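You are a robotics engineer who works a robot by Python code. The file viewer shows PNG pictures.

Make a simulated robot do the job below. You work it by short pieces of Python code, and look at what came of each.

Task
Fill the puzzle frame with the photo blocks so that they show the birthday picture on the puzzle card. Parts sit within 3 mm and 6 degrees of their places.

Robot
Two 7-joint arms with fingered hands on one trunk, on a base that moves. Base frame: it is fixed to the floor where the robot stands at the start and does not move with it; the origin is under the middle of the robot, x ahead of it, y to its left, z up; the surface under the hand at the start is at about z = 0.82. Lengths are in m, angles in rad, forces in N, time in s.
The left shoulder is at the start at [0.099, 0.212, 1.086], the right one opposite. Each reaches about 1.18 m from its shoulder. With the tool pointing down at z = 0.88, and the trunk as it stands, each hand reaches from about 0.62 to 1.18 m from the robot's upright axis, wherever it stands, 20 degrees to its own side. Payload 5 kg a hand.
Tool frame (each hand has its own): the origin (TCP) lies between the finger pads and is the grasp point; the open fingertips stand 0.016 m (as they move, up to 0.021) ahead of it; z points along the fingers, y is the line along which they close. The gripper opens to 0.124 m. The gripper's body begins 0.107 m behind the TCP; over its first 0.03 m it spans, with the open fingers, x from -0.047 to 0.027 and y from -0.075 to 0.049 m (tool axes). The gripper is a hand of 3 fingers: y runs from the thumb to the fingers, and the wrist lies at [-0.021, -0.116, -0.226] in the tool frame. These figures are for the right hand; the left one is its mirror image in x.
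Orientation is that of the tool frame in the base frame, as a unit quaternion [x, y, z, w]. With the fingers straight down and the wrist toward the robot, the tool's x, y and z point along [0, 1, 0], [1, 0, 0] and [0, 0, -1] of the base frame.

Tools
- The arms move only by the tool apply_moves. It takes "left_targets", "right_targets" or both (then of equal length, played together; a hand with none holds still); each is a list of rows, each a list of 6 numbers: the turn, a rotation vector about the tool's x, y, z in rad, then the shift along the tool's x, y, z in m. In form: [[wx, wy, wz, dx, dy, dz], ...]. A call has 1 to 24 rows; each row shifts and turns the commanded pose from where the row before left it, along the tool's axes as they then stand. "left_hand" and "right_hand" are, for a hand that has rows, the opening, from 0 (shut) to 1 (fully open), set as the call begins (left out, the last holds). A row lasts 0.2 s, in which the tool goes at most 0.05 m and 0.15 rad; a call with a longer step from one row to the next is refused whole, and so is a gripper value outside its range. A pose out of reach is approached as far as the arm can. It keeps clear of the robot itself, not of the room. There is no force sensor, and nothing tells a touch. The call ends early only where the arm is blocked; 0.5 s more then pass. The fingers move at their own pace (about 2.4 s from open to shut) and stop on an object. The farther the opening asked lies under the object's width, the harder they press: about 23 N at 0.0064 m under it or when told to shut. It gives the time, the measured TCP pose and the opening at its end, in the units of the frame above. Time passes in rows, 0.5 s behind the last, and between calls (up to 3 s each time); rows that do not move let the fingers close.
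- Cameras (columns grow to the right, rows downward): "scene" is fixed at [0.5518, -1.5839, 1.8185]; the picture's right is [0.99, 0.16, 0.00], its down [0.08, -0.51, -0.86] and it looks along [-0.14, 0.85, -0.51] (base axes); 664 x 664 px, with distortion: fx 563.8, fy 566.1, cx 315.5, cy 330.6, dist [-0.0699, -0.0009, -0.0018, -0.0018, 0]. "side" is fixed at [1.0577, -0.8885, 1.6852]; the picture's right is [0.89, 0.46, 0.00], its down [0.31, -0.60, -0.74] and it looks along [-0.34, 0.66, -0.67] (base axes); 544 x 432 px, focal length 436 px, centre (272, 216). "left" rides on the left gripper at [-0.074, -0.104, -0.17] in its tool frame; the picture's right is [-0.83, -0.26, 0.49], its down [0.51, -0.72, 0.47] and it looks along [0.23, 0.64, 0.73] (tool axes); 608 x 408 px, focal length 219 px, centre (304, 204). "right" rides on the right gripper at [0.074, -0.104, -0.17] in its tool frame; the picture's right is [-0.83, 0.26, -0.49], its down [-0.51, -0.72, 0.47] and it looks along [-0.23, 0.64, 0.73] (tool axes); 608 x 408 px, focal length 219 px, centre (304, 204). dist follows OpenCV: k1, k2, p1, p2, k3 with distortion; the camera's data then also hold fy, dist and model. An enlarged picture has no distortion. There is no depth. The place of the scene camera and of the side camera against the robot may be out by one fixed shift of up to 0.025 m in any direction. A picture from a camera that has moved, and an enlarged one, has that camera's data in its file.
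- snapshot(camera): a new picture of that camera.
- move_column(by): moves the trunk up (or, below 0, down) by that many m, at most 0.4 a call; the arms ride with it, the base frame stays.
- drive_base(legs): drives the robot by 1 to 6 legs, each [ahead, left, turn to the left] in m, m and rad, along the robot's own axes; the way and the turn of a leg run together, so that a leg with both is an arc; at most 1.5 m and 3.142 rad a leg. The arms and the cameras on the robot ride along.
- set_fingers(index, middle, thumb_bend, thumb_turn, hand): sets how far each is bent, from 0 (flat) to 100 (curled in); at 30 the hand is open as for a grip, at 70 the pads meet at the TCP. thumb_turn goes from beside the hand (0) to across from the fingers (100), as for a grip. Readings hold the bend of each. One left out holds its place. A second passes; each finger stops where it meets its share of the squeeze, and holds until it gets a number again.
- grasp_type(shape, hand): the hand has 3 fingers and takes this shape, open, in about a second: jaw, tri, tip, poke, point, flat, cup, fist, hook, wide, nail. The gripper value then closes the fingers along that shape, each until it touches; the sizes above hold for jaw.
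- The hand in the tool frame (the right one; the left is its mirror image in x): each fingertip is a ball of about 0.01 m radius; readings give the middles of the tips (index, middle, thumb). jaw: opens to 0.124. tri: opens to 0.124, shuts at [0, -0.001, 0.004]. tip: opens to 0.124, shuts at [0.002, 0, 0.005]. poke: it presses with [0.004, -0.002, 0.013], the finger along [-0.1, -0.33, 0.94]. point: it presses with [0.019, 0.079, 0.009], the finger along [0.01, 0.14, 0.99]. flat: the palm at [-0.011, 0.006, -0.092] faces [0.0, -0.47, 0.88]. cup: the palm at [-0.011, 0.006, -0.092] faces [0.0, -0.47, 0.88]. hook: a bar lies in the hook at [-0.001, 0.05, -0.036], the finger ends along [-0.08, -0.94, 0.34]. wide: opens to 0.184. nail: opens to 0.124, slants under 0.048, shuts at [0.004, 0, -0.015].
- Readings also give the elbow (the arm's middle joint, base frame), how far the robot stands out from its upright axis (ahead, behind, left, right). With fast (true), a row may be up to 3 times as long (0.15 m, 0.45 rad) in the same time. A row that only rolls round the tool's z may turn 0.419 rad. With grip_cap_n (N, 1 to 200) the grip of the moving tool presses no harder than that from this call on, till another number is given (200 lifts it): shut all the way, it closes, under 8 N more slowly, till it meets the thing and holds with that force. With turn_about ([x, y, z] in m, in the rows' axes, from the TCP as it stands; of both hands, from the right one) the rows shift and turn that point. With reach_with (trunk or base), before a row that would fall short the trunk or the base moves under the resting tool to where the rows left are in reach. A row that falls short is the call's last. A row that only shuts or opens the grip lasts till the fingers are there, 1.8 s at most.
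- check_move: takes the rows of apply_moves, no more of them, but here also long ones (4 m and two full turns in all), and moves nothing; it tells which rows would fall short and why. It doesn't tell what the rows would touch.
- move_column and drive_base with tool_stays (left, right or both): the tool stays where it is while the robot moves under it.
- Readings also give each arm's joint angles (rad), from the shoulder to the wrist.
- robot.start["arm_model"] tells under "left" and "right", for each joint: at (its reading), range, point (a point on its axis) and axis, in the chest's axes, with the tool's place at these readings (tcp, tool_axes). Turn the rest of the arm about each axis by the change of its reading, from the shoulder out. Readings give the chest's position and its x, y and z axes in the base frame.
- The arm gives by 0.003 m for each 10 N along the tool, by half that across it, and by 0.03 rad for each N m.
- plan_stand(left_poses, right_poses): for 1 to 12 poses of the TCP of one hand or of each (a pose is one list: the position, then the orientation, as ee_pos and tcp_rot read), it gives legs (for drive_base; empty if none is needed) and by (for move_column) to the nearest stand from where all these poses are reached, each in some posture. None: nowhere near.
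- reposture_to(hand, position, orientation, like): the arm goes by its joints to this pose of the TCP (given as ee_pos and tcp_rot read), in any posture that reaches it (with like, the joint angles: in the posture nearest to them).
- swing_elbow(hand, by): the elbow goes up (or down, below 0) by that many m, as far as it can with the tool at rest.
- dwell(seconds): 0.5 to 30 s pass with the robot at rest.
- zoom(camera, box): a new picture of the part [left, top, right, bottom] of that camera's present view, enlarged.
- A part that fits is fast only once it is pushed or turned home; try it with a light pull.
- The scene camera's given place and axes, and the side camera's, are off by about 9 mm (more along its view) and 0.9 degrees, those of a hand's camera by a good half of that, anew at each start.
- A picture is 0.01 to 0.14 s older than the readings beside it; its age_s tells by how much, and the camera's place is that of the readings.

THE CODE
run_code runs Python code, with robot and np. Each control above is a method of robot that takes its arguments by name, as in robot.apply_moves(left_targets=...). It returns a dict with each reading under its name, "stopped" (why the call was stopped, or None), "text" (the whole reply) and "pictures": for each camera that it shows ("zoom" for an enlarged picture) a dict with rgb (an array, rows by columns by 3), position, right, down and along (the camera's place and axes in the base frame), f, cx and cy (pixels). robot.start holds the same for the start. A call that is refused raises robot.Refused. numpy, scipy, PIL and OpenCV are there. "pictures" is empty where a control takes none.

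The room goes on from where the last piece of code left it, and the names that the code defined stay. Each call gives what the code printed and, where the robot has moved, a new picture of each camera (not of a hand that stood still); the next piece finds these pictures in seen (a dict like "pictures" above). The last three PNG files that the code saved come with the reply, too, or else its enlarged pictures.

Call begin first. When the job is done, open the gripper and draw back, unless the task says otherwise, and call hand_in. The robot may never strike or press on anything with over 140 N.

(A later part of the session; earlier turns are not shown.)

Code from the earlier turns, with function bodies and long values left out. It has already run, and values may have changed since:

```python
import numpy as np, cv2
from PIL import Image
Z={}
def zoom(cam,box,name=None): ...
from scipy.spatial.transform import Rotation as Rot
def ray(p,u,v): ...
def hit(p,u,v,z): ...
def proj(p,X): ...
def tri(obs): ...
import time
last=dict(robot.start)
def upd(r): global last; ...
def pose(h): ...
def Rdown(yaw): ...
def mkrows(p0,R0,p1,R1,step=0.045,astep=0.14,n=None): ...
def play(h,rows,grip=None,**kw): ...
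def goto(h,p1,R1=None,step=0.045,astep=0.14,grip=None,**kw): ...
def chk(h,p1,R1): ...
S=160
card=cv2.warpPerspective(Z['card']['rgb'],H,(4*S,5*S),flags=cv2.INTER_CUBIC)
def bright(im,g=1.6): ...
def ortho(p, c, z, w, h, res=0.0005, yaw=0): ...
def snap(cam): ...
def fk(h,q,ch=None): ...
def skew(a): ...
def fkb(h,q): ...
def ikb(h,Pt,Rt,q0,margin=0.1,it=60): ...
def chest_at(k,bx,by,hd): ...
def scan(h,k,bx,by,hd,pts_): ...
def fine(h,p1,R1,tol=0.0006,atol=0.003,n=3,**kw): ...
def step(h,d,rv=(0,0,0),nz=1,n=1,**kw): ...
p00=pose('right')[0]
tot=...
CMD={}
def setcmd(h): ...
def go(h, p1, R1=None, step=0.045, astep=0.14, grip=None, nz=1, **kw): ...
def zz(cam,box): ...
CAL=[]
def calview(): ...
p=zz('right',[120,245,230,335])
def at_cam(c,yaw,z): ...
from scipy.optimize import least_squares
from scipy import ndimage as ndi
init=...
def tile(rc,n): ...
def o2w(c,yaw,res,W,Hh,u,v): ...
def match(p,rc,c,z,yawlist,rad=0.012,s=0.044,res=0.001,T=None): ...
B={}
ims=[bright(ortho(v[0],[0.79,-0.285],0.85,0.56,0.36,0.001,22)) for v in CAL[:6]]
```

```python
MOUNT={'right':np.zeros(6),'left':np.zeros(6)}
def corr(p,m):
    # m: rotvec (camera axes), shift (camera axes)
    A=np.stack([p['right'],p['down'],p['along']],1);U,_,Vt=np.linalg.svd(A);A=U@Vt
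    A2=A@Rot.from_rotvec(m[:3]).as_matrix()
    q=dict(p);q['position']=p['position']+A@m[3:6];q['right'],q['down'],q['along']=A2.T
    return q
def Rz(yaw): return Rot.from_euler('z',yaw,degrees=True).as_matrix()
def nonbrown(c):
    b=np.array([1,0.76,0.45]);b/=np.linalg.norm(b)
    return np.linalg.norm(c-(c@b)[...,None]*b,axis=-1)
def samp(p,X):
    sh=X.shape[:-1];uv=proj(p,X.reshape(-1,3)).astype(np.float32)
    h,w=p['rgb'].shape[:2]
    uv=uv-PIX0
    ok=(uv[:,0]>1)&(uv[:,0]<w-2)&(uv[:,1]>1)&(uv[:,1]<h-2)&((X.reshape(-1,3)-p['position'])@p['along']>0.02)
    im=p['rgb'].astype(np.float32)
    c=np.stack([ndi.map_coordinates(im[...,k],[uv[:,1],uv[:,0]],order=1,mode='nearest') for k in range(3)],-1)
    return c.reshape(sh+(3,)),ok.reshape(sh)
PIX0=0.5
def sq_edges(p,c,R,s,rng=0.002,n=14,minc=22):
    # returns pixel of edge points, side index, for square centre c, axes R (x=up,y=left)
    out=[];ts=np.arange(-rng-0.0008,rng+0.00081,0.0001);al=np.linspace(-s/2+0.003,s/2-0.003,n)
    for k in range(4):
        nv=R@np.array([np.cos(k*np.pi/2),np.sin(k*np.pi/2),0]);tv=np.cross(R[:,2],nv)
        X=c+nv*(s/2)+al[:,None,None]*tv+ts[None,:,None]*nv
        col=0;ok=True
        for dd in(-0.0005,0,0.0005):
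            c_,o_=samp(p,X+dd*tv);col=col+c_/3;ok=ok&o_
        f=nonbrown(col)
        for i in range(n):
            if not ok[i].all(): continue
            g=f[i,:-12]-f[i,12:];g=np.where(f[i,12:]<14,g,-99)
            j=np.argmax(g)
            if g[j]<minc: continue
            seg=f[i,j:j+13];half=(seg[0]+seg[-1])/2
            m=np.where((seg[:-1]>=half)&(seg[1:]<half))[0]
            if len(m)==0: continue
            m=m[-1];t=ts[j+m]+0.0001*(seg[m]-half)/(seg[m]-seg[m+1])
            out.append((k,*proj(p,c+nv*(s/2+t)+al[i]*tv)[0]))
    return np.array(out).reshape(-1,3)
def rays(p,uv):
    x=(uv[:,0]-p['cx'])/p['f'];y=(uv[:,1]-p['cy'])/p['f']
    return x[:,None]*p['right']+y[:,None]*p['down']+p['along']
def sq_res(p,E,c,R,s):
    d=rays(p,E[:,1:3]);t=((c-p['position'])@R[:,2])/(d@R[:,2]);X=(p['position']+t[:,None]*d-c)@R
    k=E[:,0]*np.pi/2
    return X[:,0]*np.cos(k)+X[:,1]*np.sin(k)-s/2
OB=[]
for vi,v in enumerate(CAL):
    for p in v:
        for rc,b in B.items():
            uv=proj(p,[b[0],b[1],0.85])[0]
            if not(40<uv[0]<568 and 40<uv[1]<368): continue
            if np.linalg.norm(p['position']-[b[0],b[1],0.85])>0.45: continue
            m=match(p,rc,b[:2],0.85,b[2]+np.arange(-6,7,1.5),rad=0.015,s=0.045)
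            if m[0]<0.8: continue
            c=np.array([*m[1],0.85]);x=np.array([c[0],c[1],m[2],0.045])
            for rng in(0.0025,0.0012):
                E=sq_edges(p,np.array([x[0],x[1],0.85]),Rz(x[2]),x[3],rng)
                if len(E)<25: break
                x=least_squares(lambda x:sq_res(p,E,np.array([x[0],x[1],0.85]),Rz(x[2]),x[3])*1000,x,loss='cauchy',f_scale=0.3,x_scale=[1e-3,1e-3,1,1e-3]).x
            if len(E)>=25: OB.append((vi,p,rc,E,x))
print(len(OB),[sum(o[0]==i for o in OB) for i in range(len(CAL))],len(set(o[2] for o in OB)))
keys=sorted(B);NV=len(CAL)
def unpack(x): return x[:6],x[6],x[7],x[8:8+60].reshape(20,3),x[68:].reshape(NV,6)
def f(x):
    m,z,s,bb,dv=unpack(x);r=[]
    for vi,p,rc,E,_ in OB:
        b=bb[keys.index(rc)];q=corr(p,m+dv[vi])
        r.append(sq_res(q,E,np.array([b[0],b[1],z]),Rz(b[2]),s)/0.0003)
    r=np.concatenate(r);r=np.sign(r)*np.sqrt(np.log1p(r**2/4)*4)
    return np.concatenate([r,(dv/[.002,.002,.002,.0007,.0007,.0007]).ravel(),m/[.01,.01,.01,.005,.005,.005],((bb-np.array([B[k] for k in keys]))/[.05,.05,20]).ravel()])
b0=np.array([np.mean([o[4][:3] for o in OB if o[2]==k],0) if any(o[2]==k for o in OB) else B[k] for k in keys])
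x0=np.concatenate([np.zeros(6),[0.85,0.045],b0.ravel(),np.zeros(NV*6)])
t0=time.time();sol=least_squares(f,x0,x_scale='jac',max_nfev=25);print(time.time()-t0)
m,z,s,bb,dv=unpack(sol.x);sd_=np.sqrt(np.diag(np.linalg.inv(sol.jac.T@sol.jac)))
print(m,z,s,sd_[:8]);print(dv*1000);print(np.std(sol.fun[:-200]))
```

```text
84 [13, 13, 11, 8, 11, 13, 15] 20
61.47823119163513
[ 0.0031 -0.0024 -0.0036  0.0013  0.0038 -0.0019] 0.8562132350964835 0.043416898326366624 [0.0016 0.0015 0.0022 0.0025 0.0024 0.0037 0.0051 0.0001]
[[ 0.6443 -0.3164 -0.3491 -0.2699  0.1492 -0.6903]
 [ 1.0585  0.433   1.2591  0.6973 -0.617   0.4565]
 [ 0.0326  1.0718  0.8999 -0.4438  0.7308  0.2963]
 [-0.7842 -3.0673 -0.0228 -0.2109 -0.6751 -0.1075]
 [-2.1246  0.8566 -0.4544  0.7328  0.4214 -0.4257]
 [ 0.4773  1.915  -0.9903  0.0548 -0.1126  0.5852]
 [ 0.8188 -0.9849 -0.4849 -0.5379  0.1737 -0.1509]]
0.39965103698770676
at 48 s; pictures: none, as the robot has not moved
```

```python
def Rt(yaw,rx=0,ry=0): return Rdown(yaw)@Rot.from_euler('xy',[rx,ry],degrees=True).as_matrix()
go('right',[0.76,-0.36,1.03],Rdown(-50))
for P,R in [([0.76,-0.36,1.0],Rt(-20,25,0)),([0.72,-0.32,0.98],Rt(-20,0,28)),([0.80,-0.42,0.98],Rt(-20,0,-22)),([0.70,-0.36,1.0],Rt(-20,-18,0)),([0.74,-0.30,0.98],Rt(-30,25,25))]:
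    t=chk('right',P,R)
    if not t.startswith('every'): print(P,t);continue
    go('right',P,R);calview()
    print(np.round((pose('right')[0]-P)*1000,1),last['right_joint angles'],last['right_elbow'])
go('right',[0.72,-0.30,1.12],Rdown(-20))
print(last['right_joint angles'])
```

```text
[0.76, -0.36, 1.0] right hand would fall short: row 1, 2, 3, 4, 5, 6, 7, 8, 9, 10, 11, 12 (row 1: joint 3, 6 at its end (1 is at the shoulder); short by 0.004 m and 0.14 rad; another posture of the arm reaches the last pose; with reach_with the robot looks for a place from which the rows are in reach)
right fingertips at the last pose, as now bent (base frame): [[0.823, -0.374, 0.968], [0.815, -0.398, 0.967], [0.699, -0.338, 1.03]]
[0.72, -0.32, 0.98] right hand would fall short: row 1, 2, 3, 4, 5, 6, 7, 8, 9, 10, 11, 12 (row 1: joint 3, 6 at its end (1 is at the shoulder); short by 0.004 m and 0.14 rad; another posture of the arm reaches the last pose; with reach_with the robot looks for a place from which the rows are in reach)
right fingertips at the last pose, as now bent (base frame): [[0.791, -0.336, 0.982], [0.784, -0.357, 0.97], [0.653, -0.296, 0.98]]
[0.8, -0.42, 0.98] right hand would fall short: row 1, 2, 3, 4, 5, 6, 7, 8, 9, 10, 11, 12 (row 1: joint 3, 6 at its end (1 is at the shoulder); short by 0.01 m and 0.14 rad; another posture of the arm reaches the last pose; with reach_with the robot looks for a place from which the rows are in reach)
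right fingertips at the last pose, as now bent (base frame): [[0.87, -0.439, 0.975], [0.863, -0.461, 0.983], [0.733, -0.397, 0.98]]
[0.7, -0.36, 1.0] right hand would fall short: row 1, 2, 3, 4, 5, 6, 7, 8, 9, 10, 11, 12 (row 1: joint 3, 6 at its end (1 is at the shoulder); short by 0.006 m and 0.14 rad; another posture of the arm reaches the last pose; with reach_with the robot looks for a place from which the rows are in reach)
right fingertips at the last pose, as now bent (base frame): [[0.768, -0.376, 1.02], [0.761, -0.4, 1.019], [0.637, -0.338, 0.977]]
[0.74, -0.3, 0.98] right hand would fall short: row 1, 2, 3, 4, 5, 6, 7, 8, 9, 10, 11, 12 (row 1: joint 3, 6 at its end (1 is at the shoulder); short by 0.004 m and 0.14 rad; another posture of the arm reaches the last pose; with reach_with the robot looks for a place from which the rows are in reach)
right fingertips at the last pose, as now bent (base frame): [[0.806, -0.313, 0.955], [0.796, -0.332, 0.943], [0.677, -0.278, 1.007]]
[2.822, 1.494, -2.58, 1.902, -1.784, 2.03, -0.365]
at 49 s; pictures: scene, side
```

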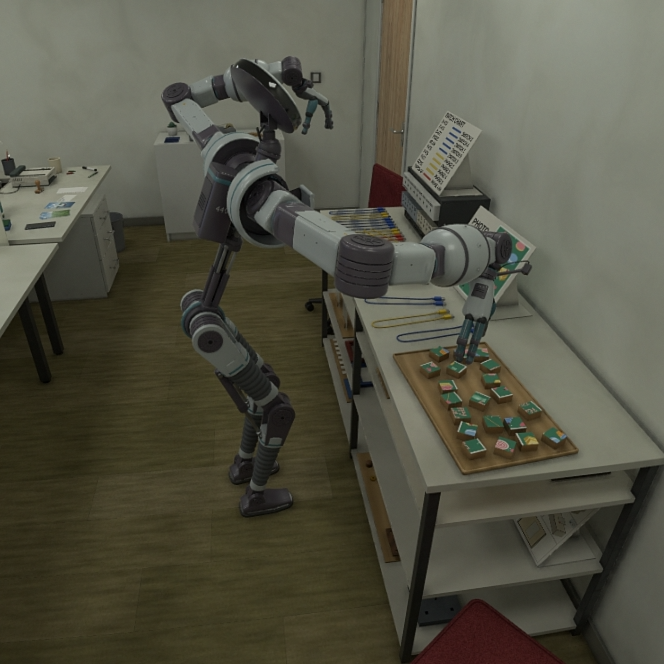

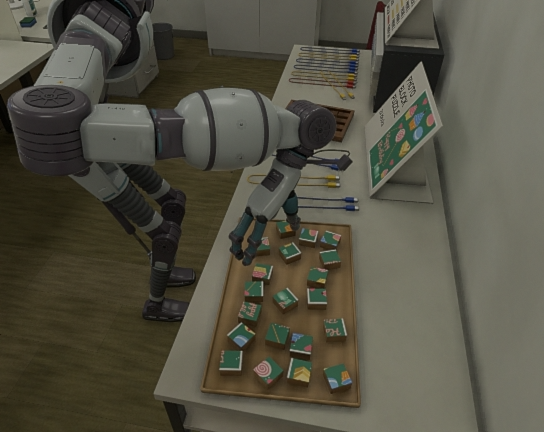

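```python
print(last['text'])
p0,R0=pose('right')
for P,y in [(p0,-100),(p0+[0,0,-0.02],-110),(p0+[0,-0.03,0],-110),(p0+[0.02,-0.03,0],-100),(p0+[0.0,-0.1,0.0],-80)]:
    r=robot.check_move(right_targets=mkrows(p0,R0,np.array(P),Rdown(y),n=4));print(P,y,r['text'][:200])
```

```text
time_s: 49.2
left_ee_pos: [0.1719, 0.7437, 1.3232]
left_tcp_rot: [0.305, 0.952, 0.003, 0.0]
left_grip_width: 0.1239
left_shape: jaw
left_bend: [30.0, 30.0, 30.0, 97.0]
left_fingertips: [[-0.0091, 0.0705, 0.0047], [0.0152, 0.0713, 0.0047], [-0.0002, -0.0718, 0.0012]]
left_joint angles: [1.216, 1.998, -0.415, 2.142, 1.599, -1.323, 0.815]
left_elbow: [-0.3314, 0.566, 1.4395]
right_ee_pos: [0.7601, -0.318, 1.0195]
right_tcp_rot: [0.984, -0.176, -0.002, 0.003]
right_grip_width: 0.1238
right_shape: jaw
right_bend: [30.0, 30.0, 30.0, 97.0]
right_fingertips: [[0.0096, 0.0708, 0.0039], [-0.0162, 0.0722, 0.0049], [-0.0005, -0.072, 0.002]]
right_joint angles: [2.822, 1.494, -2.58, 1.902, -1.784, 2.03, -0.365]
right_elbow: [0.4796, -0.5172, 1.3132]
right hand out of reach, approached as far as the arm can: row 1 (row 1: joint 3, 6 at its end (1 is at the shoulder); short by 0.009 m and 0.14 rad)
right joints allow a turn about the tool's z of: [0.0, 0.0]
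trunk travel left (down, up): [-0.481, 0.083]
robot x, y, heading: [0.036, 0.0253, 0.517]
stands out: [0.618, 0.26, 0.743, 0.765]
chest position: [0.0716, 0.0444, 1.2988]
chest axes: [[0.8064, 0.4544, -0.3785], [-0.4909, 0.8712, 0.0001], [0.3298, 0.1858, 0.9256]]
[ 0.7601 -0.318   1.0195] -100 every row is in reach
right fingertips at the last pose, as now bent (base frame): [[0.757, -0.389, 1.016], [0.733, -0.386, 1.015], [0.773, -0.247, 1.018]]
[ 0.7601 -0.318   0.9995] -110 right hand would fall short: row 1, 2, 3, 4 (row 1: joint 3, 6 at its end (1 is at the shoulder); short by 0.004 m and 0.0 rad; another posture of the arm reaches the last pose; with reach_with the ro
[ 0.7601 -0.348   1.0195] -110 right hand would fall short: row 1, 2, 3, 4 (row 1: joint 3, 6 at its end (1 is at the shoulder); short by 0.007 m and 0.0 rad; another posture of the arm reaches the last pose; with reach_with the ro
[ 0.7801 -0.348   1.0195] -100 right hand would fall short: row 1, 2, 3, 4 (row 1: joint 3, 6 at its end (1 is at the shoulder); short by 0.009 m and 0.052 rad; another posture of the arm reaches the last pose; with reach_with the 
[ 0.7601 -0.418   1.0195] -80 right hand would fall short: row 1, 2, 3, 4 (row 1: joint 3, 6 at its end (1 is at the shoulder); short by 0.025 m and 0.14 rad; another posture of the arm reaches the last pose; with reach_with the r
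at 49 s; pictures: scene, side
```

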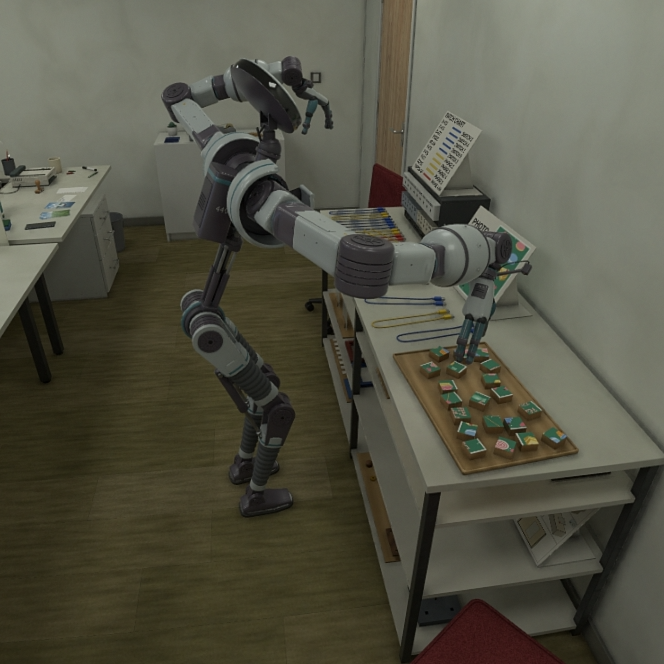

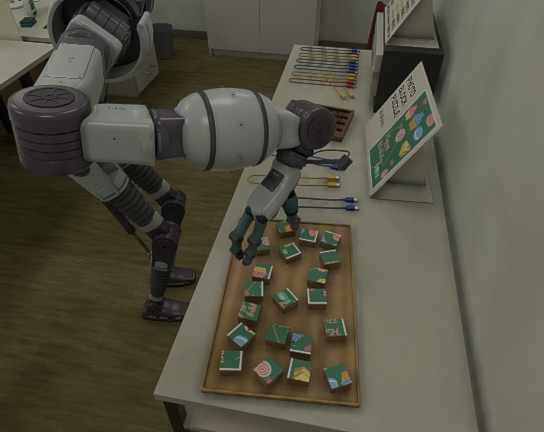

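```python
class Short(Exception): pass
def play(h,rows,grip=None,**kw):
    r=None
    for i in range(0,len(rows),24):
        a={h+'_targets':rows[i:i+24]}
        if grip is not None: a[h+'_hand']=float(grip)
        r=upd(robot.apply_moves(**a,**kw))
        bad=[l for l in r['text'].split('\n') if 'out of reach' in l or 'blocked' in l or 'short' in l]
        if r.get('stopped') or bad: raise Short(str(r.get('stopped'))+' '+' '.join(bad))
    return r
def ik(h,P,R,q0,margin=0.05):
    c=np.array(last['chest position']);C=np.array(last['chest axes']).T
    q,e,_=ikb(h,(C.T@(np.array(P)-c))[None],(C.T@R)[None],np.array([q0],float),margin)
    return q[0],e[0]
def jpath(h,q1,n=8):
    q0=np.array(last[h+'_joint angles'])
    for t in np.linspace(0,1,n):
        P,Q,pts,_=fk(h,q0+(q1-q0)*t);print(np.round(t,2),'tcp',P,'z',Q[:,2],'wrist',pts[5],'elbow',pts[3])
P=[0.70,-0.32,1.10];R=Rdown(-40)
q,e=ik('right',P,R,[1.4,1.8,-1.2,2.0,-2.1,1.3,-1.4]);print(q,e);jpath('right',q)
def repo(h,P,R,like):
    r=upd(robot.reposture_to(hand=h,position=[float(x) for x in P],orientation=[float(x) for x in Rot.from_matrix(R).as_quat()],like=[float(x) for x in like]));return r
r=repo('right',P,R,q);print(pose('right'),last['right_joint angles'])
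```

```text
[ 1.4409  1.9676 -1.0969  2.3362 -2.0856  1.4868 -1.4493] 6.673868052892825e-17
0.0 tcp [ 0.7587 -0.3177  1.0198] z [-0.0037 -0.0071 -1.    ] wrist [ 0.7794 -0.2     1.2442] elbow [ 0.4768 -0.5162  1.3137]
0.14 tcp [ 0.7472 -0.295   0.9961] z [-0.0367  0.1106 -0.9932] wrist [ 0.7556 -0.2028  1.2329] elbow [ 0.4604 -0.5284  1.2891]
0.29 tcp [ 0.735  -0.2851  0.9857] z [-0.0611  0.1947 -0.979 ] wrist [ 0.7305 -0.2151  1.2301] elbow [ 0.4362 -0.5434  1.2742]
0.43 tcp [ 0.724  -0.2866  0.988 ] z [-0.0728  0.24   -0.968 ] wrist [ 0.7042 -0.2326  1.2356] elbow [ 0.407  -0.5592  1.2712]
0.57 tcp [ 0.7149 -0.2961  1.0021] z [-0.0718  0.2437 -0.9672] wrist [ 0.6772 -0.2505  1.2494] elbow [ 0.3759 -0.5738  1.2811]
0.71 tcp [ 0.7079 -0.3088  1.0269] z [-0.0594  0.204  -0.9772] wrist [ 0.6499 -0.264   1.2704] elbow [ 0.3462 -0.585   1.3039]
0.86 tcp [ 0.7029 -0.3187  1.0606] z [-0.0362  0.1213 -0.992 ] wrist [ 0.6231 -0.2689  1.2968] elbow [ 0.3212 -0.5905  1.3384]
1.0 tcp [ 0.7  -0.32  1.1 ] z [-0. -0. -1.] wrist [ 0.5976 -0.2619  1.3253] elbow [ 0.3037 -0.5885  1.3824]
(array([ 0.6996, -0.3207,  1.1001]), array([[ 0.6407,  0.7678, -0.0018],
       [ 0.7678, -0.6407, -0.0008],
       [-0.0018, -0.0008, -1.    ]])) [1.375, 1.986, -1.045, 2.34, -2.073, 1.459, -1.438]
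at 55 s; pictures: scene, right, side
```

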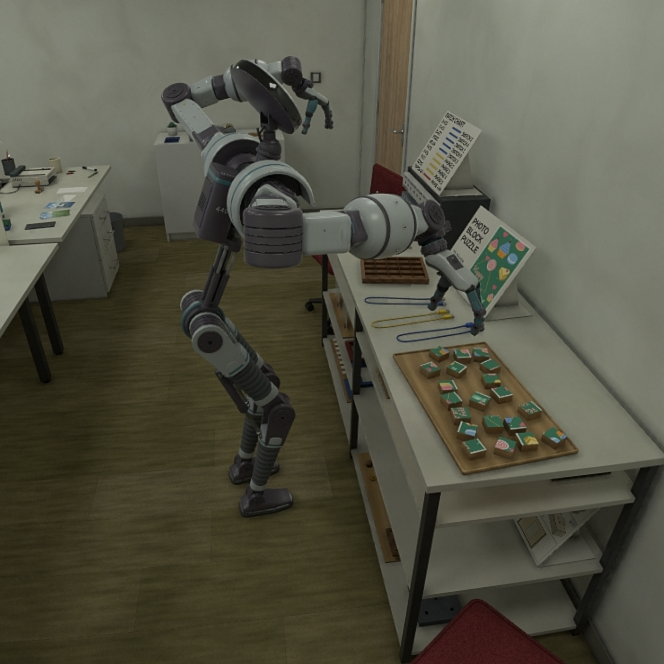

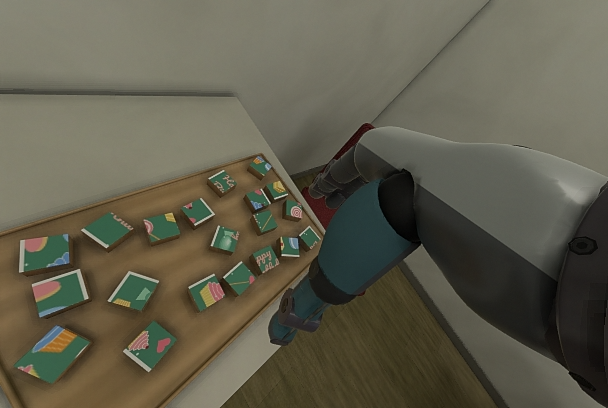

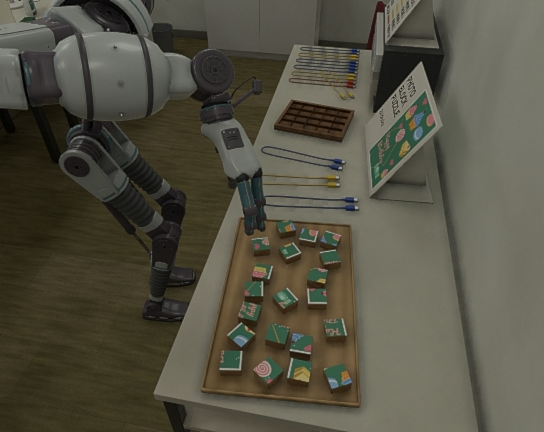

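```python
calview()
for P,R in [([0.76,-0.36,1.0],Rt(-20,25,0)),([0.72,-0.32,0.98],Rt(-30,0,25)),([0.80,-0.42,0.98],Rt(-20,0,-22)),([0.72,-0.38,1.0],Rt(-30,-15,0)),([0.76,-0.33,0.98],Rt(-30,22,22))]:
    t=chk('right',P,R)
    if not t.startswith('every'): print(P,t[:200]);continue
    go('right',P,R);calview()
    print(np.round((pose('right')[0]-P)*1000,1),last['right_joint angles'],last['right_elbow'])
go('right',[0.72,-0.30,1.05],Rdown(-10))
print(last['right_joint angles'])
def collect(vi):
    for p in CAL[vi]:
        for rc,b in B.items():
            uv=proj(p,[b[0],b[1],0.856])[0]
            if not(40<uv[0]<568 and 40<uv[1]<368): continue
            if np.linalg.norm(p['position']-[b[0],b[1],0.85])>0.42: continue
            m=match(p,rc,b[:2],0.856,b[2]+np.arange(-3,4,1.5),rad=0.012,s=0.044)
            if m[0]<0.8: continue
            x=np.array([*m[1],m[2],0.044])
            for rng in(0.0025,0.0012):
                E=sq_edges(p,np.array([x[0],x[1],0.856]),Rz(x[2]),x[3],rng)
                if len(E)<25: break
                x=least_squares(lambda x:sq_res(p,E,np.array([x[0],x[1],0.856]),Rz(x[2]),x[3])*1000,x,loss='cauchy',f_scale=0.3,x_scale=[1e-3,1e-3,1,1e-3]).x
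            if len(E)>=25: OB.append((vi,p,rc,E,x))
for i,k in enumerate(keys): B[k]=bb[i].copy()
for vi in range(NV,len(CAL)): collect(vi)
NV0=NV;NV=len(CAL)
from scipy.sparse import lil_matrix
def f(x):
    m,z,s,bb,dv=unpack(x);r=[];Q={}
    Rs=Rot.from_euler('z',bb[:,2:3],degrees=True).as_matrix()
    for vi,p,rc,E,_ in OB:
        i=keys.index(rc);b=bb[i]
        if id(p) not in Q: Q[id(p)]=corr(p,m+dv[vi])
        r.append(sq_res(Q[id(p)],E,np.array([b[0],b[1],z]),Rs[i],s)/0.0003)
    r=np.concatenate(r);r=np.sign(r)*np.sqrt(np.log1p(r**2/4)*4)
    return np.concatenate([r,(dv/[.002,.002,.002,.0007,.0007,.0007]).ravel(),m/[.01,.01,.01,.005,.005,.005]])
x0=np.concatenate([sol.x,np.zeros((NV-NV0)*6)])
t0=time.time();sol=least_squares(f,x0,x_scale='jac',max_nfev=12);print(time.time()-t0)
m,z,s,bb,dv=unpack(sol.x);sd_=np.sqrt(np.diag(np.linalg.inv(sol.jac.T@sol.jac)))
print([sum(o[0]==i for o in OB) for i in range(len(CAL))])
print(m,z,s,sd_[:8]);print(dv*1000);print(np.std(sol.fun[:-200]))
```

```text
[-2.   0.9 -2.6] [1.344, 1.864, -1.155, 1.885, -1.639, 1.201, -2.18] [0.3609, -0.5746, 1.3529]
[2.2 0.8 0.6] [1.553, 2.098, -1.592, 2.288, -2.48, 0.696, -1.225] [0.2415, -0.5982, 1.3659]
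[-0.8 -3.6  0.5] [1.281, 1.824, -1.196, 2.0, -2.318, 1.292, -1.951] [0.3796, -0.5709, 1.3436]
[ 1.6  3.2 -1.9] [1.363, 2.044, -1.415, 2.36, -2.683, 1.162, -1.279] [0.2866, -0.5863, 1.3916]
[-0.8 -0.7  1.7] [1.356, 1.983, -1.339, 1.967, -1.531, 0.705, -2.026] [0.3081, -0.5842, 1.3801]
[1.314, 2.059, -1.133, 2.304, -2.112, 0.962, -1.859]
42.94566106796265
[13, 13, 11, 8, 11, 13, 15, 0, 14, 9, 11, 11, 10]
[ 0.0037 -0.0028 -0.0041 -0.0004  0.0056  0.0008] 0.8527132139843894 0.04339475962953324 [0.001  0.001  0.0014 0.0005 0.0005 0.0008 0.0009 0.0001]
[[ 0.3369 -0.3171 -0.5998 -0.0541  0.1902 -0.6679]
 [ 0.7082  0.4033  1.0141  0.9562 -0.5146  0.4598]
 [-0.0765  1.2166  0.7136 -0.2845  0.7857  0.364 ]
 [-1.0464 -3.0832 -0.1929 -0.0578 -0.8514 -0.0089]
 [-2.129   0.8756 -0.4982  0.8435  0.2934 -0.3291]
 [ 0.4155  1.9686 -1.1181  0.256  -0.3329  0.8409]
 [ 0.7438 -1.0488 -0.5816 -0.4866 -0.0278 -0.0357]
 [-0.     -0.     -0.      0.      0.      0.    ]
 [ 1.0691 -0.4185 -0.6881 -0.9801  0.5358 -0.5983]
 [ 0.3146  0.1458  0.4912 -0.4742  0.31    1.0719]
 [ 0.941  -0.0548 -0.8809  0.1472  0.0444 -1.3289]
 [-0.4777  0.282   0.7659 -0.616   0.0567  0.3117]
 [-0.6545 -0.0743  1.4134  0.7471 -0.3852 -0.0648]]
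0.39595247746524226
at 68 s; pictures: scene, right, side, 164_zoom.png, 165_zoom.png, 166_zoom.png
```

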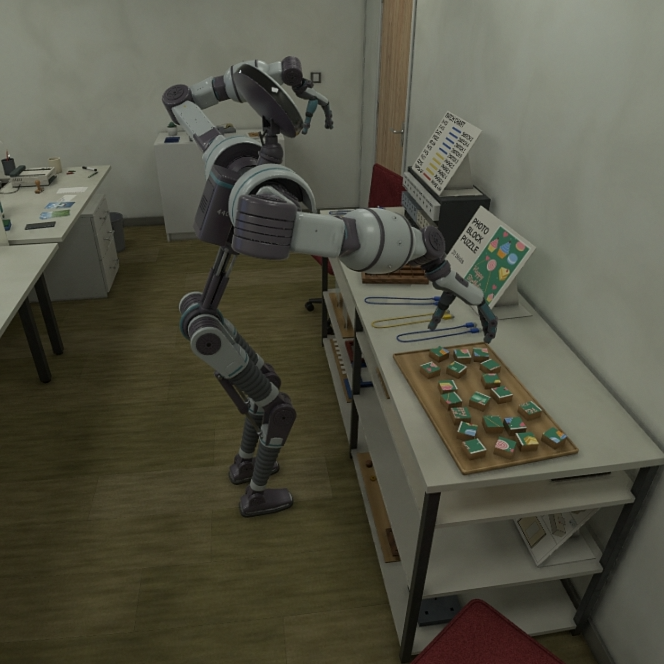

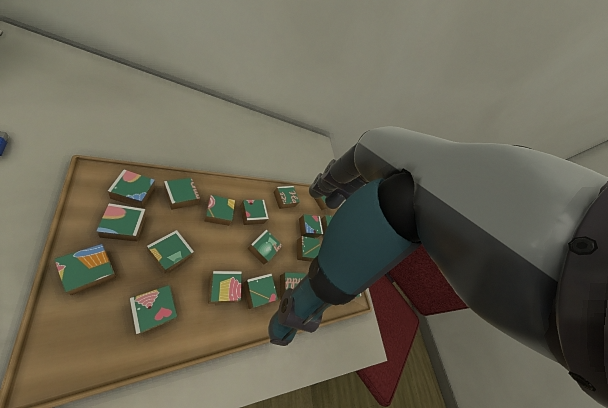

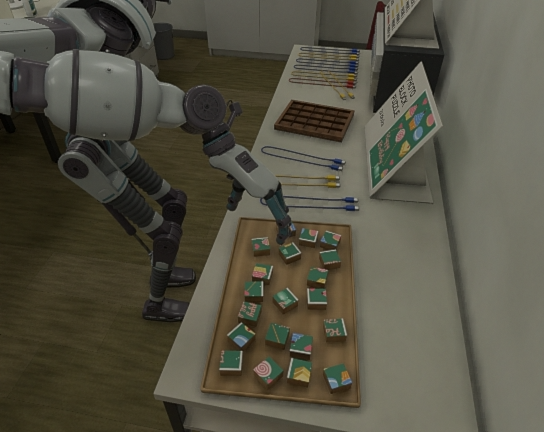

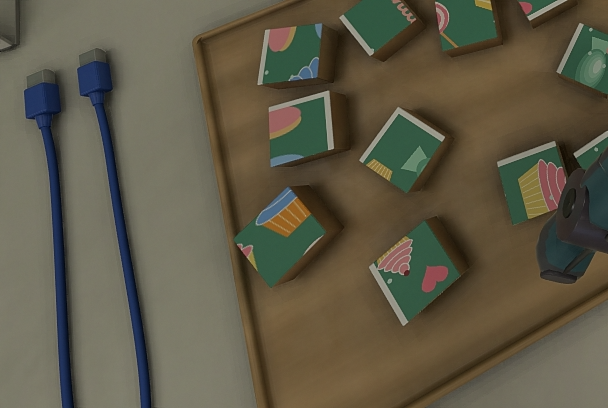

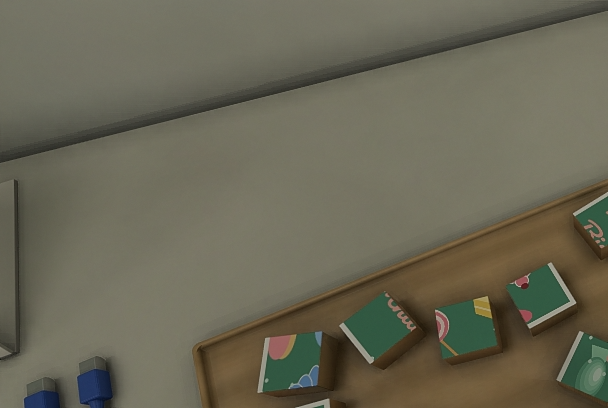

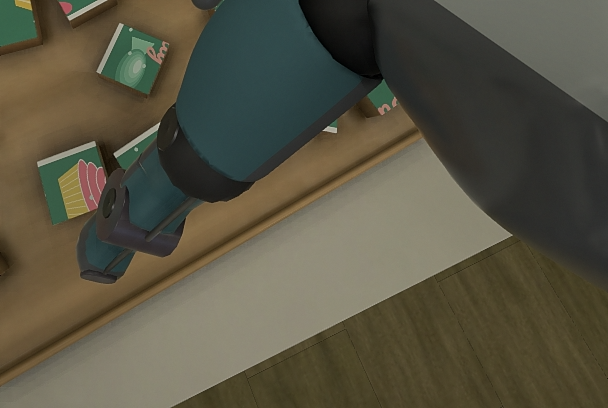

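```python
MOUNT['right']=m.copy();ZT=z;SB=s
for i,k in enumerate(keys): B[k]=bb[i].copy()
def plane_view(p,c,ax,ay,w,h,res):
    W=int(round(w/res));Hh=int(round(h/res));u,v=np.meshgrid(np.arange(W),np.arange(Hh))
    X=np.array(c)+((u+.5-W/2)*res)[...,None]*np.array(ax)+((Hh/2-v-.5)*res)[...,None]*np.array(ay)
    uv=(proj(p,X.reshape(-1,3))-PIX0).reshape(Hh,W,2).astype(np.float32)
    return cv2.remap(p['rgb'],uv[...,0],uv[...,1],cv2.INTER_CUBIC)
b=B[(0,0)];R=Rz(b[2]);c=np.array([b[0],b[1],ZT])
pp=snap('right');uv=proj(corr(pp,m),c)[0]
p=corr(zz('right',[uv[0]-45,uv[1]-25,uv[0]+45,uv[1]+35]),m)
k=max(range(4),key=lambda k:(R@Rz(90*k))[:,0]@(p['position']-c));Rk=R@Rz(90*k)
im=bright(plane_view(p,c+Rk[:,0]*0.022-[0,0,0.015],Rk[:,1],[0,0,1],0.06,0.05,0.0001),2.5)
for d in range(0,40,5): cv2.line(im,(0,100+d*10),(40,100+d*10),(255,0,0),1);cv2.putText(im,str(d),(42,104+d*10),0,0.5,(255,255,255))
Image.fromarray(im).save('z.png')
print(chk('right',[0.60,0.10,1.05],Rdown(7)))
go('right',[0.60,0.10,1.05],Rdown(7))
print(chk('right',[0.53,0.42,1.0],Rdown(7)))
go('right',[0.53,0.42,1.0],Rdown(7))
print(last['text'])
```

```text
right hand would fall short: row 6, 7, 8, 9 (row 6: joint 4 at its end (1 is at the shoulder); short by 0.012 m and 0.017 rad; the last pose is in reach with the trunk moved by 0.05 m; with reach_with the robot looks for a place from which the rows are in reach)
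right fingertips at the last pose, as now bent (base frame): [[0.669, 0.119, 1.047], [0.672, 0.094, 1.046], [0.528, 0.093, 1.05]]
Traceback (most recent call last):
  File "code20", line 17, in <module>
    go('right',[0.60,0.10,1.05],Rdown(7))
    ~~^^^^^^^^^^^^^^^^^^^^^^^^^^^^^^^^^^^
  File "code13", line 8, in go
    return play(h,mkrows(p0,R0,np.array(p1,float),R1,step,astep)+[[0]*6]*nz,grip,**kw)
  File "code18", line 10, in play
    if r.get('stopped') or bad: raise Short(str(r.get('stopped'))+' '+' '.join(bad))
                                ^^^^^^^^^^^^^^^^^^^^^^^^^^^^^^^^^^^^^^^^^^^^^^^^^^^^
Short: None right hand out of reach, approached as far as the arm can: row 5 (row 5: joint 4 at its end (1 is at the shoulder); short by 0.011 m and 0.0 rad)
at 70 s; pictures: scene, right, side, z.png
```

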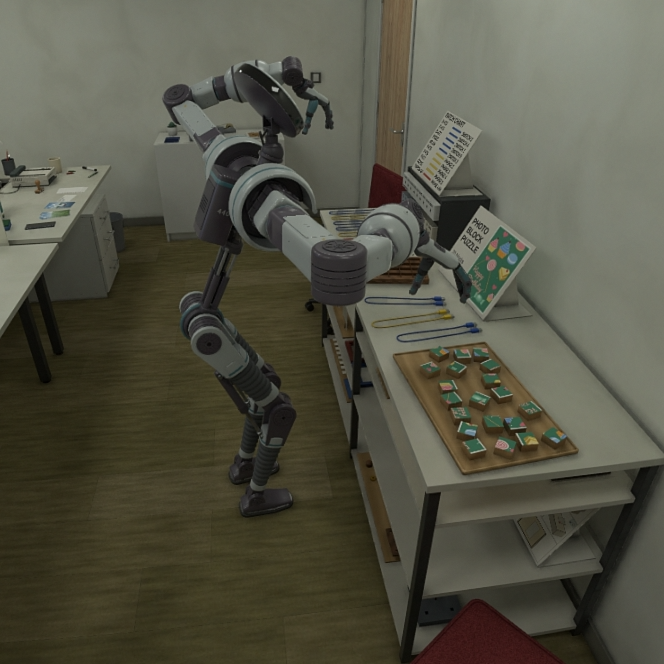

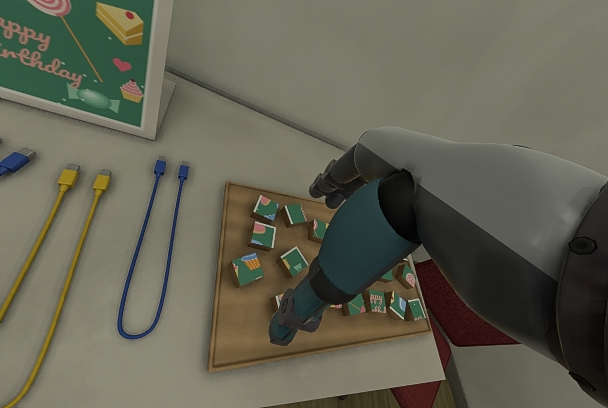

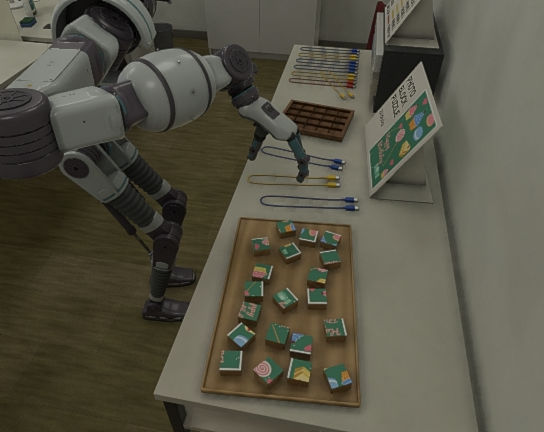

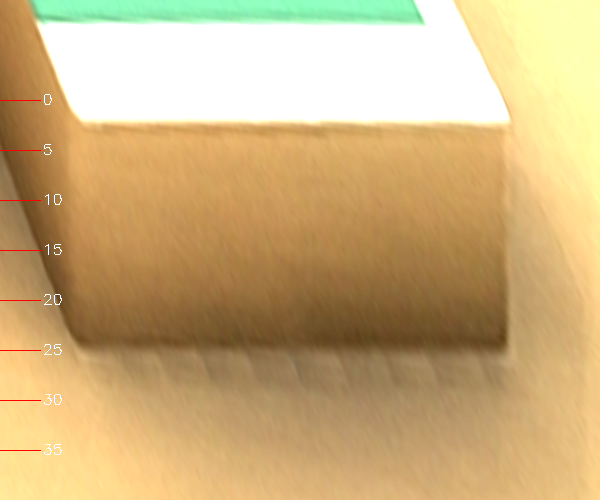

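```python
def path_rows(h,wps,step=0.045,astep=0.14):
    p0,R0=pose(h);rows=[]
    for p1,R1 in wps:
        p1=np.array(p1,float);rows+=mkrows(p0,R0,p1,R1,step,astep);p0,R0=p1,R1
    return rows
def chkpath(h,wps):
    p0,R0=pose(h);rows=[];n=max(1,24//len(wps))
    for p1,R1 in wps:
        p1=np.array(p1,float);k=len(mkrows(p0,R0,p1,R1));rows+=mkrows(p0,R0,p1,R1,n=min(n,k));p0,R0=p1,R1
    return robot.check_move(**{h+'_targets':rows})['text']
def gop(h,wps,step=0.045,astep=0.14,nz=1,grip=None,**kw):
    t=chkpath(h,wps)
    if not t.startswith('every'): raise Short('check: '+t)
    return play(h,path_rows(h,wps,step,astep)+[[0]*6]*nz,grip,**kw)
gop('right',[([0.70,-0.02,1.0],Rdown(7)),([0.63,0.2,1.0],Rdown(7)),([0.56,0.41,0.98],Rdown(7))])
print(last['text'])
```

```text
time_s: 73.2
left_ee_pos: [0.1732, 0.7425, 1.324]
left_tcp_rot: [0.304, 0.953, 0.003, -0.001]
left_grip_width: 0.1239
left_shape: jaw
left_bend: [30.0, 30.0, 30.0, 97.0]
left_fingertips: [[-0.0091, 0.0705, 0.0047], [0.0152, 0.0713, 0.0047], [-0.0002, -0.0718, 0.0012]]
left_joint angles: [1.227, 2.009, -0.394, 2.135, 1.618, -1.33, 0.806]
left_elbow: [-0.3302, 0.5637, 1.4348]
right_ee_pos: [0.5554, 0.4064, 0.9809]
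right_tcp_rot: [0.662, 0.75, 0.002, -0.002]
right_grip_width: 0.1238
right_shape: jaw
right_bend: [30.0, 30.0, 30.0, 97.0]
right_fingertips: [[0.0096, 0.0708, 0.0039], [-0.0162, 0.0722, 0.0049], [-0.0005, -0.072, 0.002]]
right_joint angles: [1.901, 0.342, -1.656, 1.986, -2.265, 1.784, -1.143]
right_elbow: [0.6598, -0.017, 1.2455]
right joints allow a turn about the tool's z of: [4.538, -1.571]
trunk travel left (down, up): [-0.471, 0.092]
robot x, y, heading: [0.036, 0.0251, 0.517]
stands out: [0.725, 0.26, 0.74, 0.408]
chest position: [0.0757, 0.0456, 1.2883]
chest axes: [[0.8001, 0.4509, -0.3957], [-0.4909, 0.8712, 0.0002], [0.3448, 0.1941, 0.9184]]
at 73 s; pictures: scene, right, side
```

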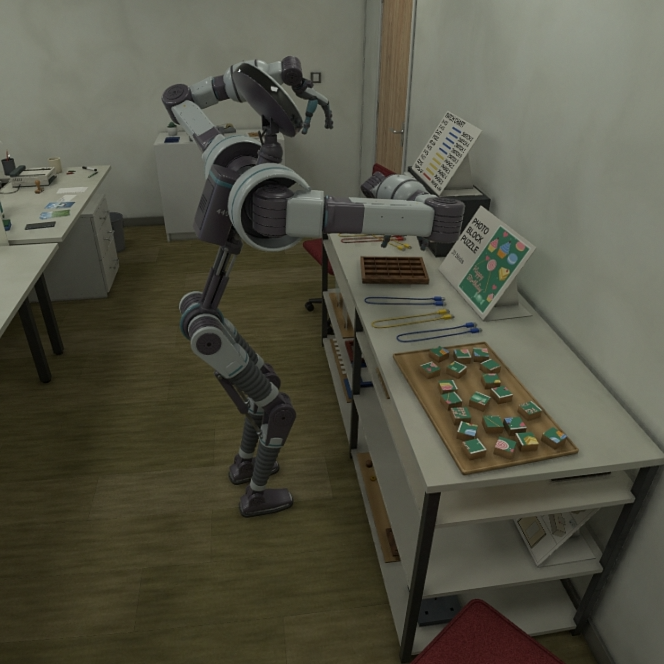

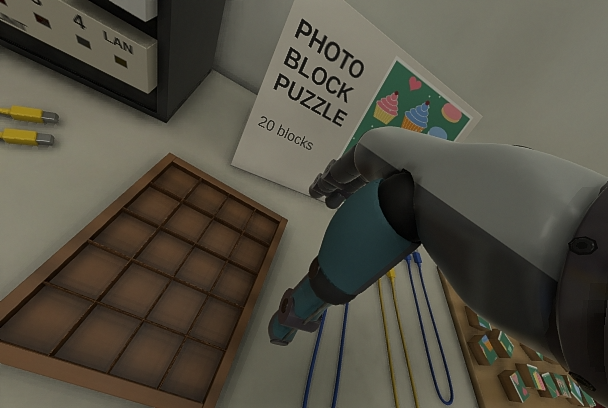

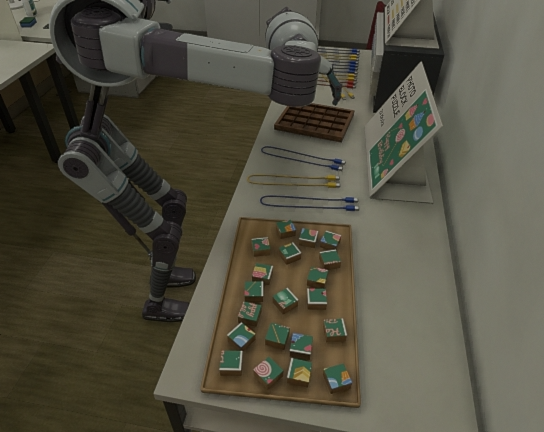

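```python
def orthon(R): U,_,Vt=np.linalg.svd(R);return U@Vt
CMD={h:pose(h) for h in('left','right')}
def cur(h): return CMD[h]
def apply_rows(P,R,rows):
    for r in rows: P=P+R@np.array(r[3:]);R=R@Rot.from_rotvec(r[:3]).as_matrix()
    return P,R
def play(h,rows,grip=None,blend=0.0,**kw):
    r=None
    for i in range(0,len(rows),24):
        a={h+'_targets':rows[i:i+24]}
        if grip is not None: a[h+'_hand']=float(grip)
        r=upd(robot.apply_moves(**a,**kw))
        CMD[h]=apply_rows(*CMD[h],rows[i:i+24])
        bad=[l for l in r['text'].split('\n') if 'out of reach' in l or 'blocked' in l or 'short' in l]
        if r.get('stopped') or bad:
            CMD[h]=pose(h);raise Short(str(r.get('stopped'))+' '+' '.join(bad))
    if blend:
        P,R=CMD[h];p,Q=pose(h)
        CMD[h]=(P+blend*(p-P),Rot.from_rotvec(blend*Rot.from_matrix(Q@R.T).as_rotvec()).as_matrix()@R)
    return r
def path_rows(h,wps,step=0.045,astep=0.14):
    p0,R0=cur(h);rows=[]
    for p1,R1 in wps:
        p1=np.array(p1,float);rows+=mkrows(p0,R0,p1,R1,step,astep);p0,R0=p1,R1
    return rows
def chkpath(h,wps):
    p0,R0=cur(h);rows=[];n=max(1,24//len(wps))
    for p1,R1 in wps:
        p1=np.array(p1,float);k=len(mkrows(p0,R0,p1,R1));rows+=mkrows(p0,R0,p1,R1,n=min(n,k));p0,R0=p1,R1
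    return robot.check_move(**{h+'_targets':rows})['text']
def gop(h,wps,step=0.045,astep=0.14,nz=1,grip=None,blend=0.3,**kw):
    t=chkpath(h,wps)
    if not t.startswith('every'): raise Short('check: '+t)
    return play(h,path_rows(h,wps,step,astep)+[[0]*6]*nz,grip,blend,**kw)
def repo(h,P,R,like):
    r=upd(robot.reposture_to(hand=h,position=[float(x) for x in P],orientation=[float(x) for x in Rot.from_matrix(R).as_quat()],like=[float(x) for x in like]));CMD[h]=(np.array(P,float),R);return r
def err(h): 
    P,R=CMD[h];p,Q=pose(h);return np.round((p-P)*1000,1),np.round(np.degrees(Rot.from_matrix(Q@R.T).as_rotvec()),2)
FV=[]
def fview():
    upd(robot.dwell(seconds=0.5))
    FV.append([zz('right',[0,204,304,408]),zz('right',[0,50,304,254])])
fview()
for P,R in [([0.56,0.38,1.06],Rdown(7)),([0.48,0.41,0.95],Rdown(7)),([0.60,0.40,0.93],Rdown(15)),([0.62,0.47,0.99],Rdown(55)),([0.58,0.50,0.96],Rdown(90)),([0.55,0.38,1.0],Rt(30,15,0))]:
    try: gop('right',[(P,R)])
    except Short as e: print(P,e);continue
    fview();print(err('right'),last['right_joint angles'])
ims=[bright(ortho(corr(v[0],m),[0.52,0.5],0.84,0.28,0.32,0.0007,7.8),2) for v in FV[:6]]
while len(ims)<6: ims.append(ims[0]*0)
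Image.fromarray(np.vstack([np.hstack(ims[i:i+3]) for i in (0,3)])).save('o.png')
```

```text
(array([ 0.7, -1.4, -0.9]), array([0.23, 0.01, 0.09])) [2.101, 0.401, -1.684, 2.065, -2.08, 1.754, -1.119]
(array([ 2.6, -0.1,  0.9]), array([0.11, 0.06, 0.04])) [2.009, 0.218, -1.836, 2.044, -2.169, 1.733, -0.897]
(array([ 0.3,  0.6, -0. ]), array([-0.  ,  0.  , -0.03])) [2.023, 0.386, -1.899, 1.944, -2.272, 1.471, -1.194]
(array([ 1.2,  2.5, -1.4]), array([ 0.08,  0.01, -0.  ])) [2.122, 0.417, -1.878, 1.812, -2.121, 0.969, -1.951]
(array([-0.6,  1.6,  1.6]), array([ 0.08,  0.03, -0.08])) [2.079, 0.379, -1.908, 1.696, -1.745, 0.642, -2.761]
(array([-0.5,  0.3,  0.8]), array([-0.24, -0.07,  0.33])) [2.232, 0.428, -1.922, 1.983, -1.855, 1.253, -1.534]
at 86 s; pictures: scene, right, side, o.png
```

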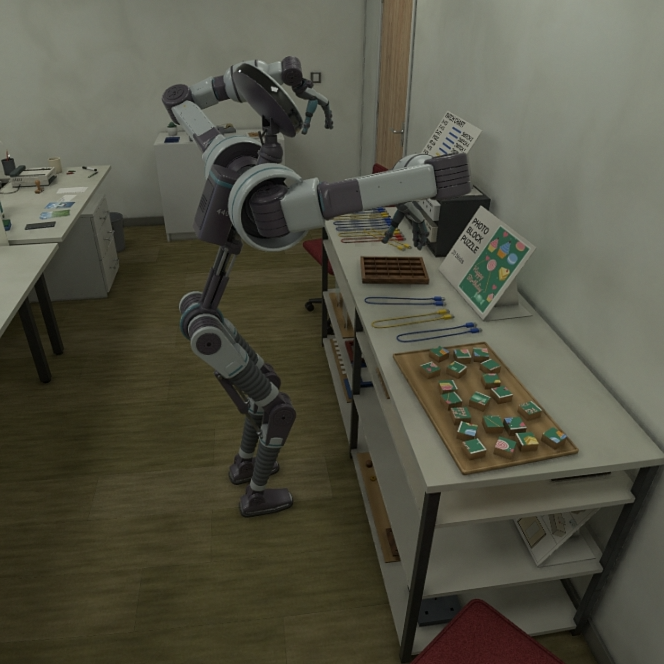

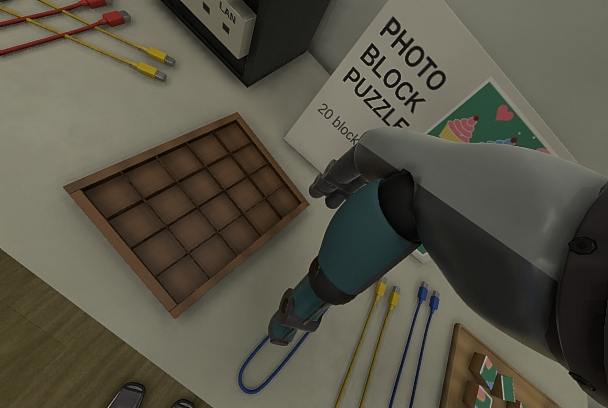

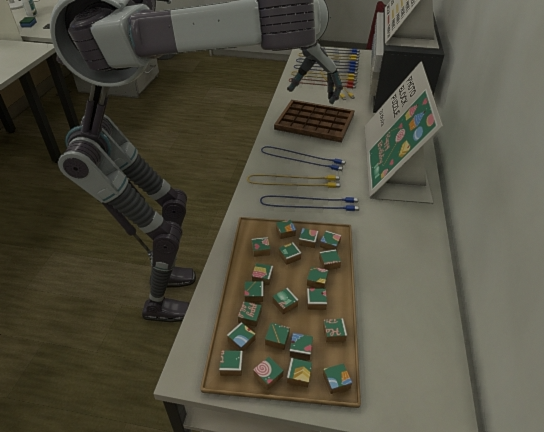

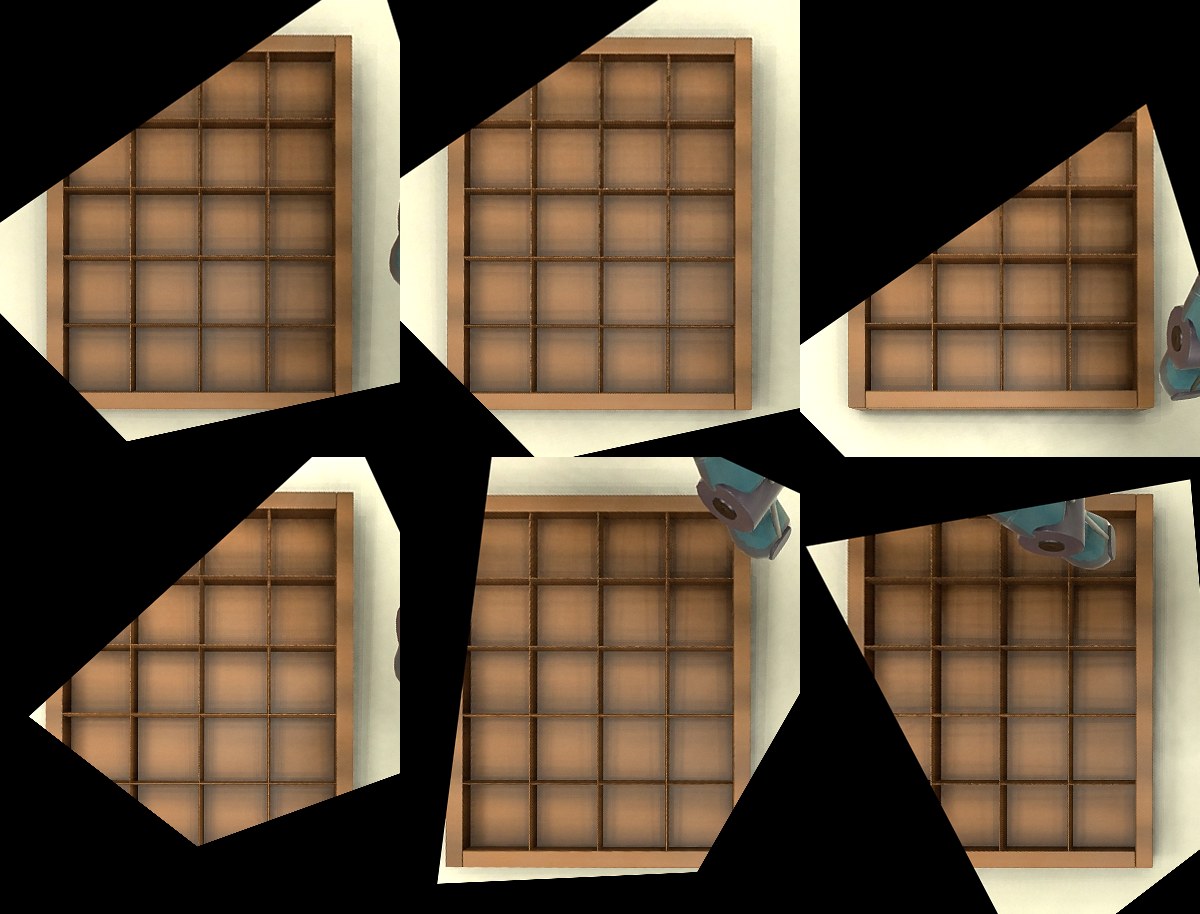

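```python
gop('right',[([0.52,0.42,0.92],Rdown(7.8))]);fview()
pp=corr(snap('right'),m)
FC=np.array([0.52,0.5,0.84]);FR=Rz(7.8)
def zoom_at(cam,X,half,pp=None):
    if pp is None: pp=corr(snap(cam),MOUNT[cam])
    u,v=proj(pp,X)[0];hw=half;hh=half*408/608
    u=np.clip(u,hw,608-hw);v=np.clip(v,hh,408-hh)
    return corr(zz(cam,[u-hw,v-hh,u+hw,v+hh]),MOUNT[cam])
D=[]
for i,loc in enumerate([(0.024,-0.09,0),(-0.115,-0.085,0),(0.115,-0.085,0)]):
    p=zoom_at('right',FC+FR@np.array(loc),50,pp);D.append(p)
    Image.fromarray(bright(p['rgb'],2.5)).save(f'd{i}.png')
print(pp['position'])
```

```text
[0.4047 0.4774 1.0844]
at 88 s; pictures: scene, right, side, d0.png, d1.png, d2.png
```

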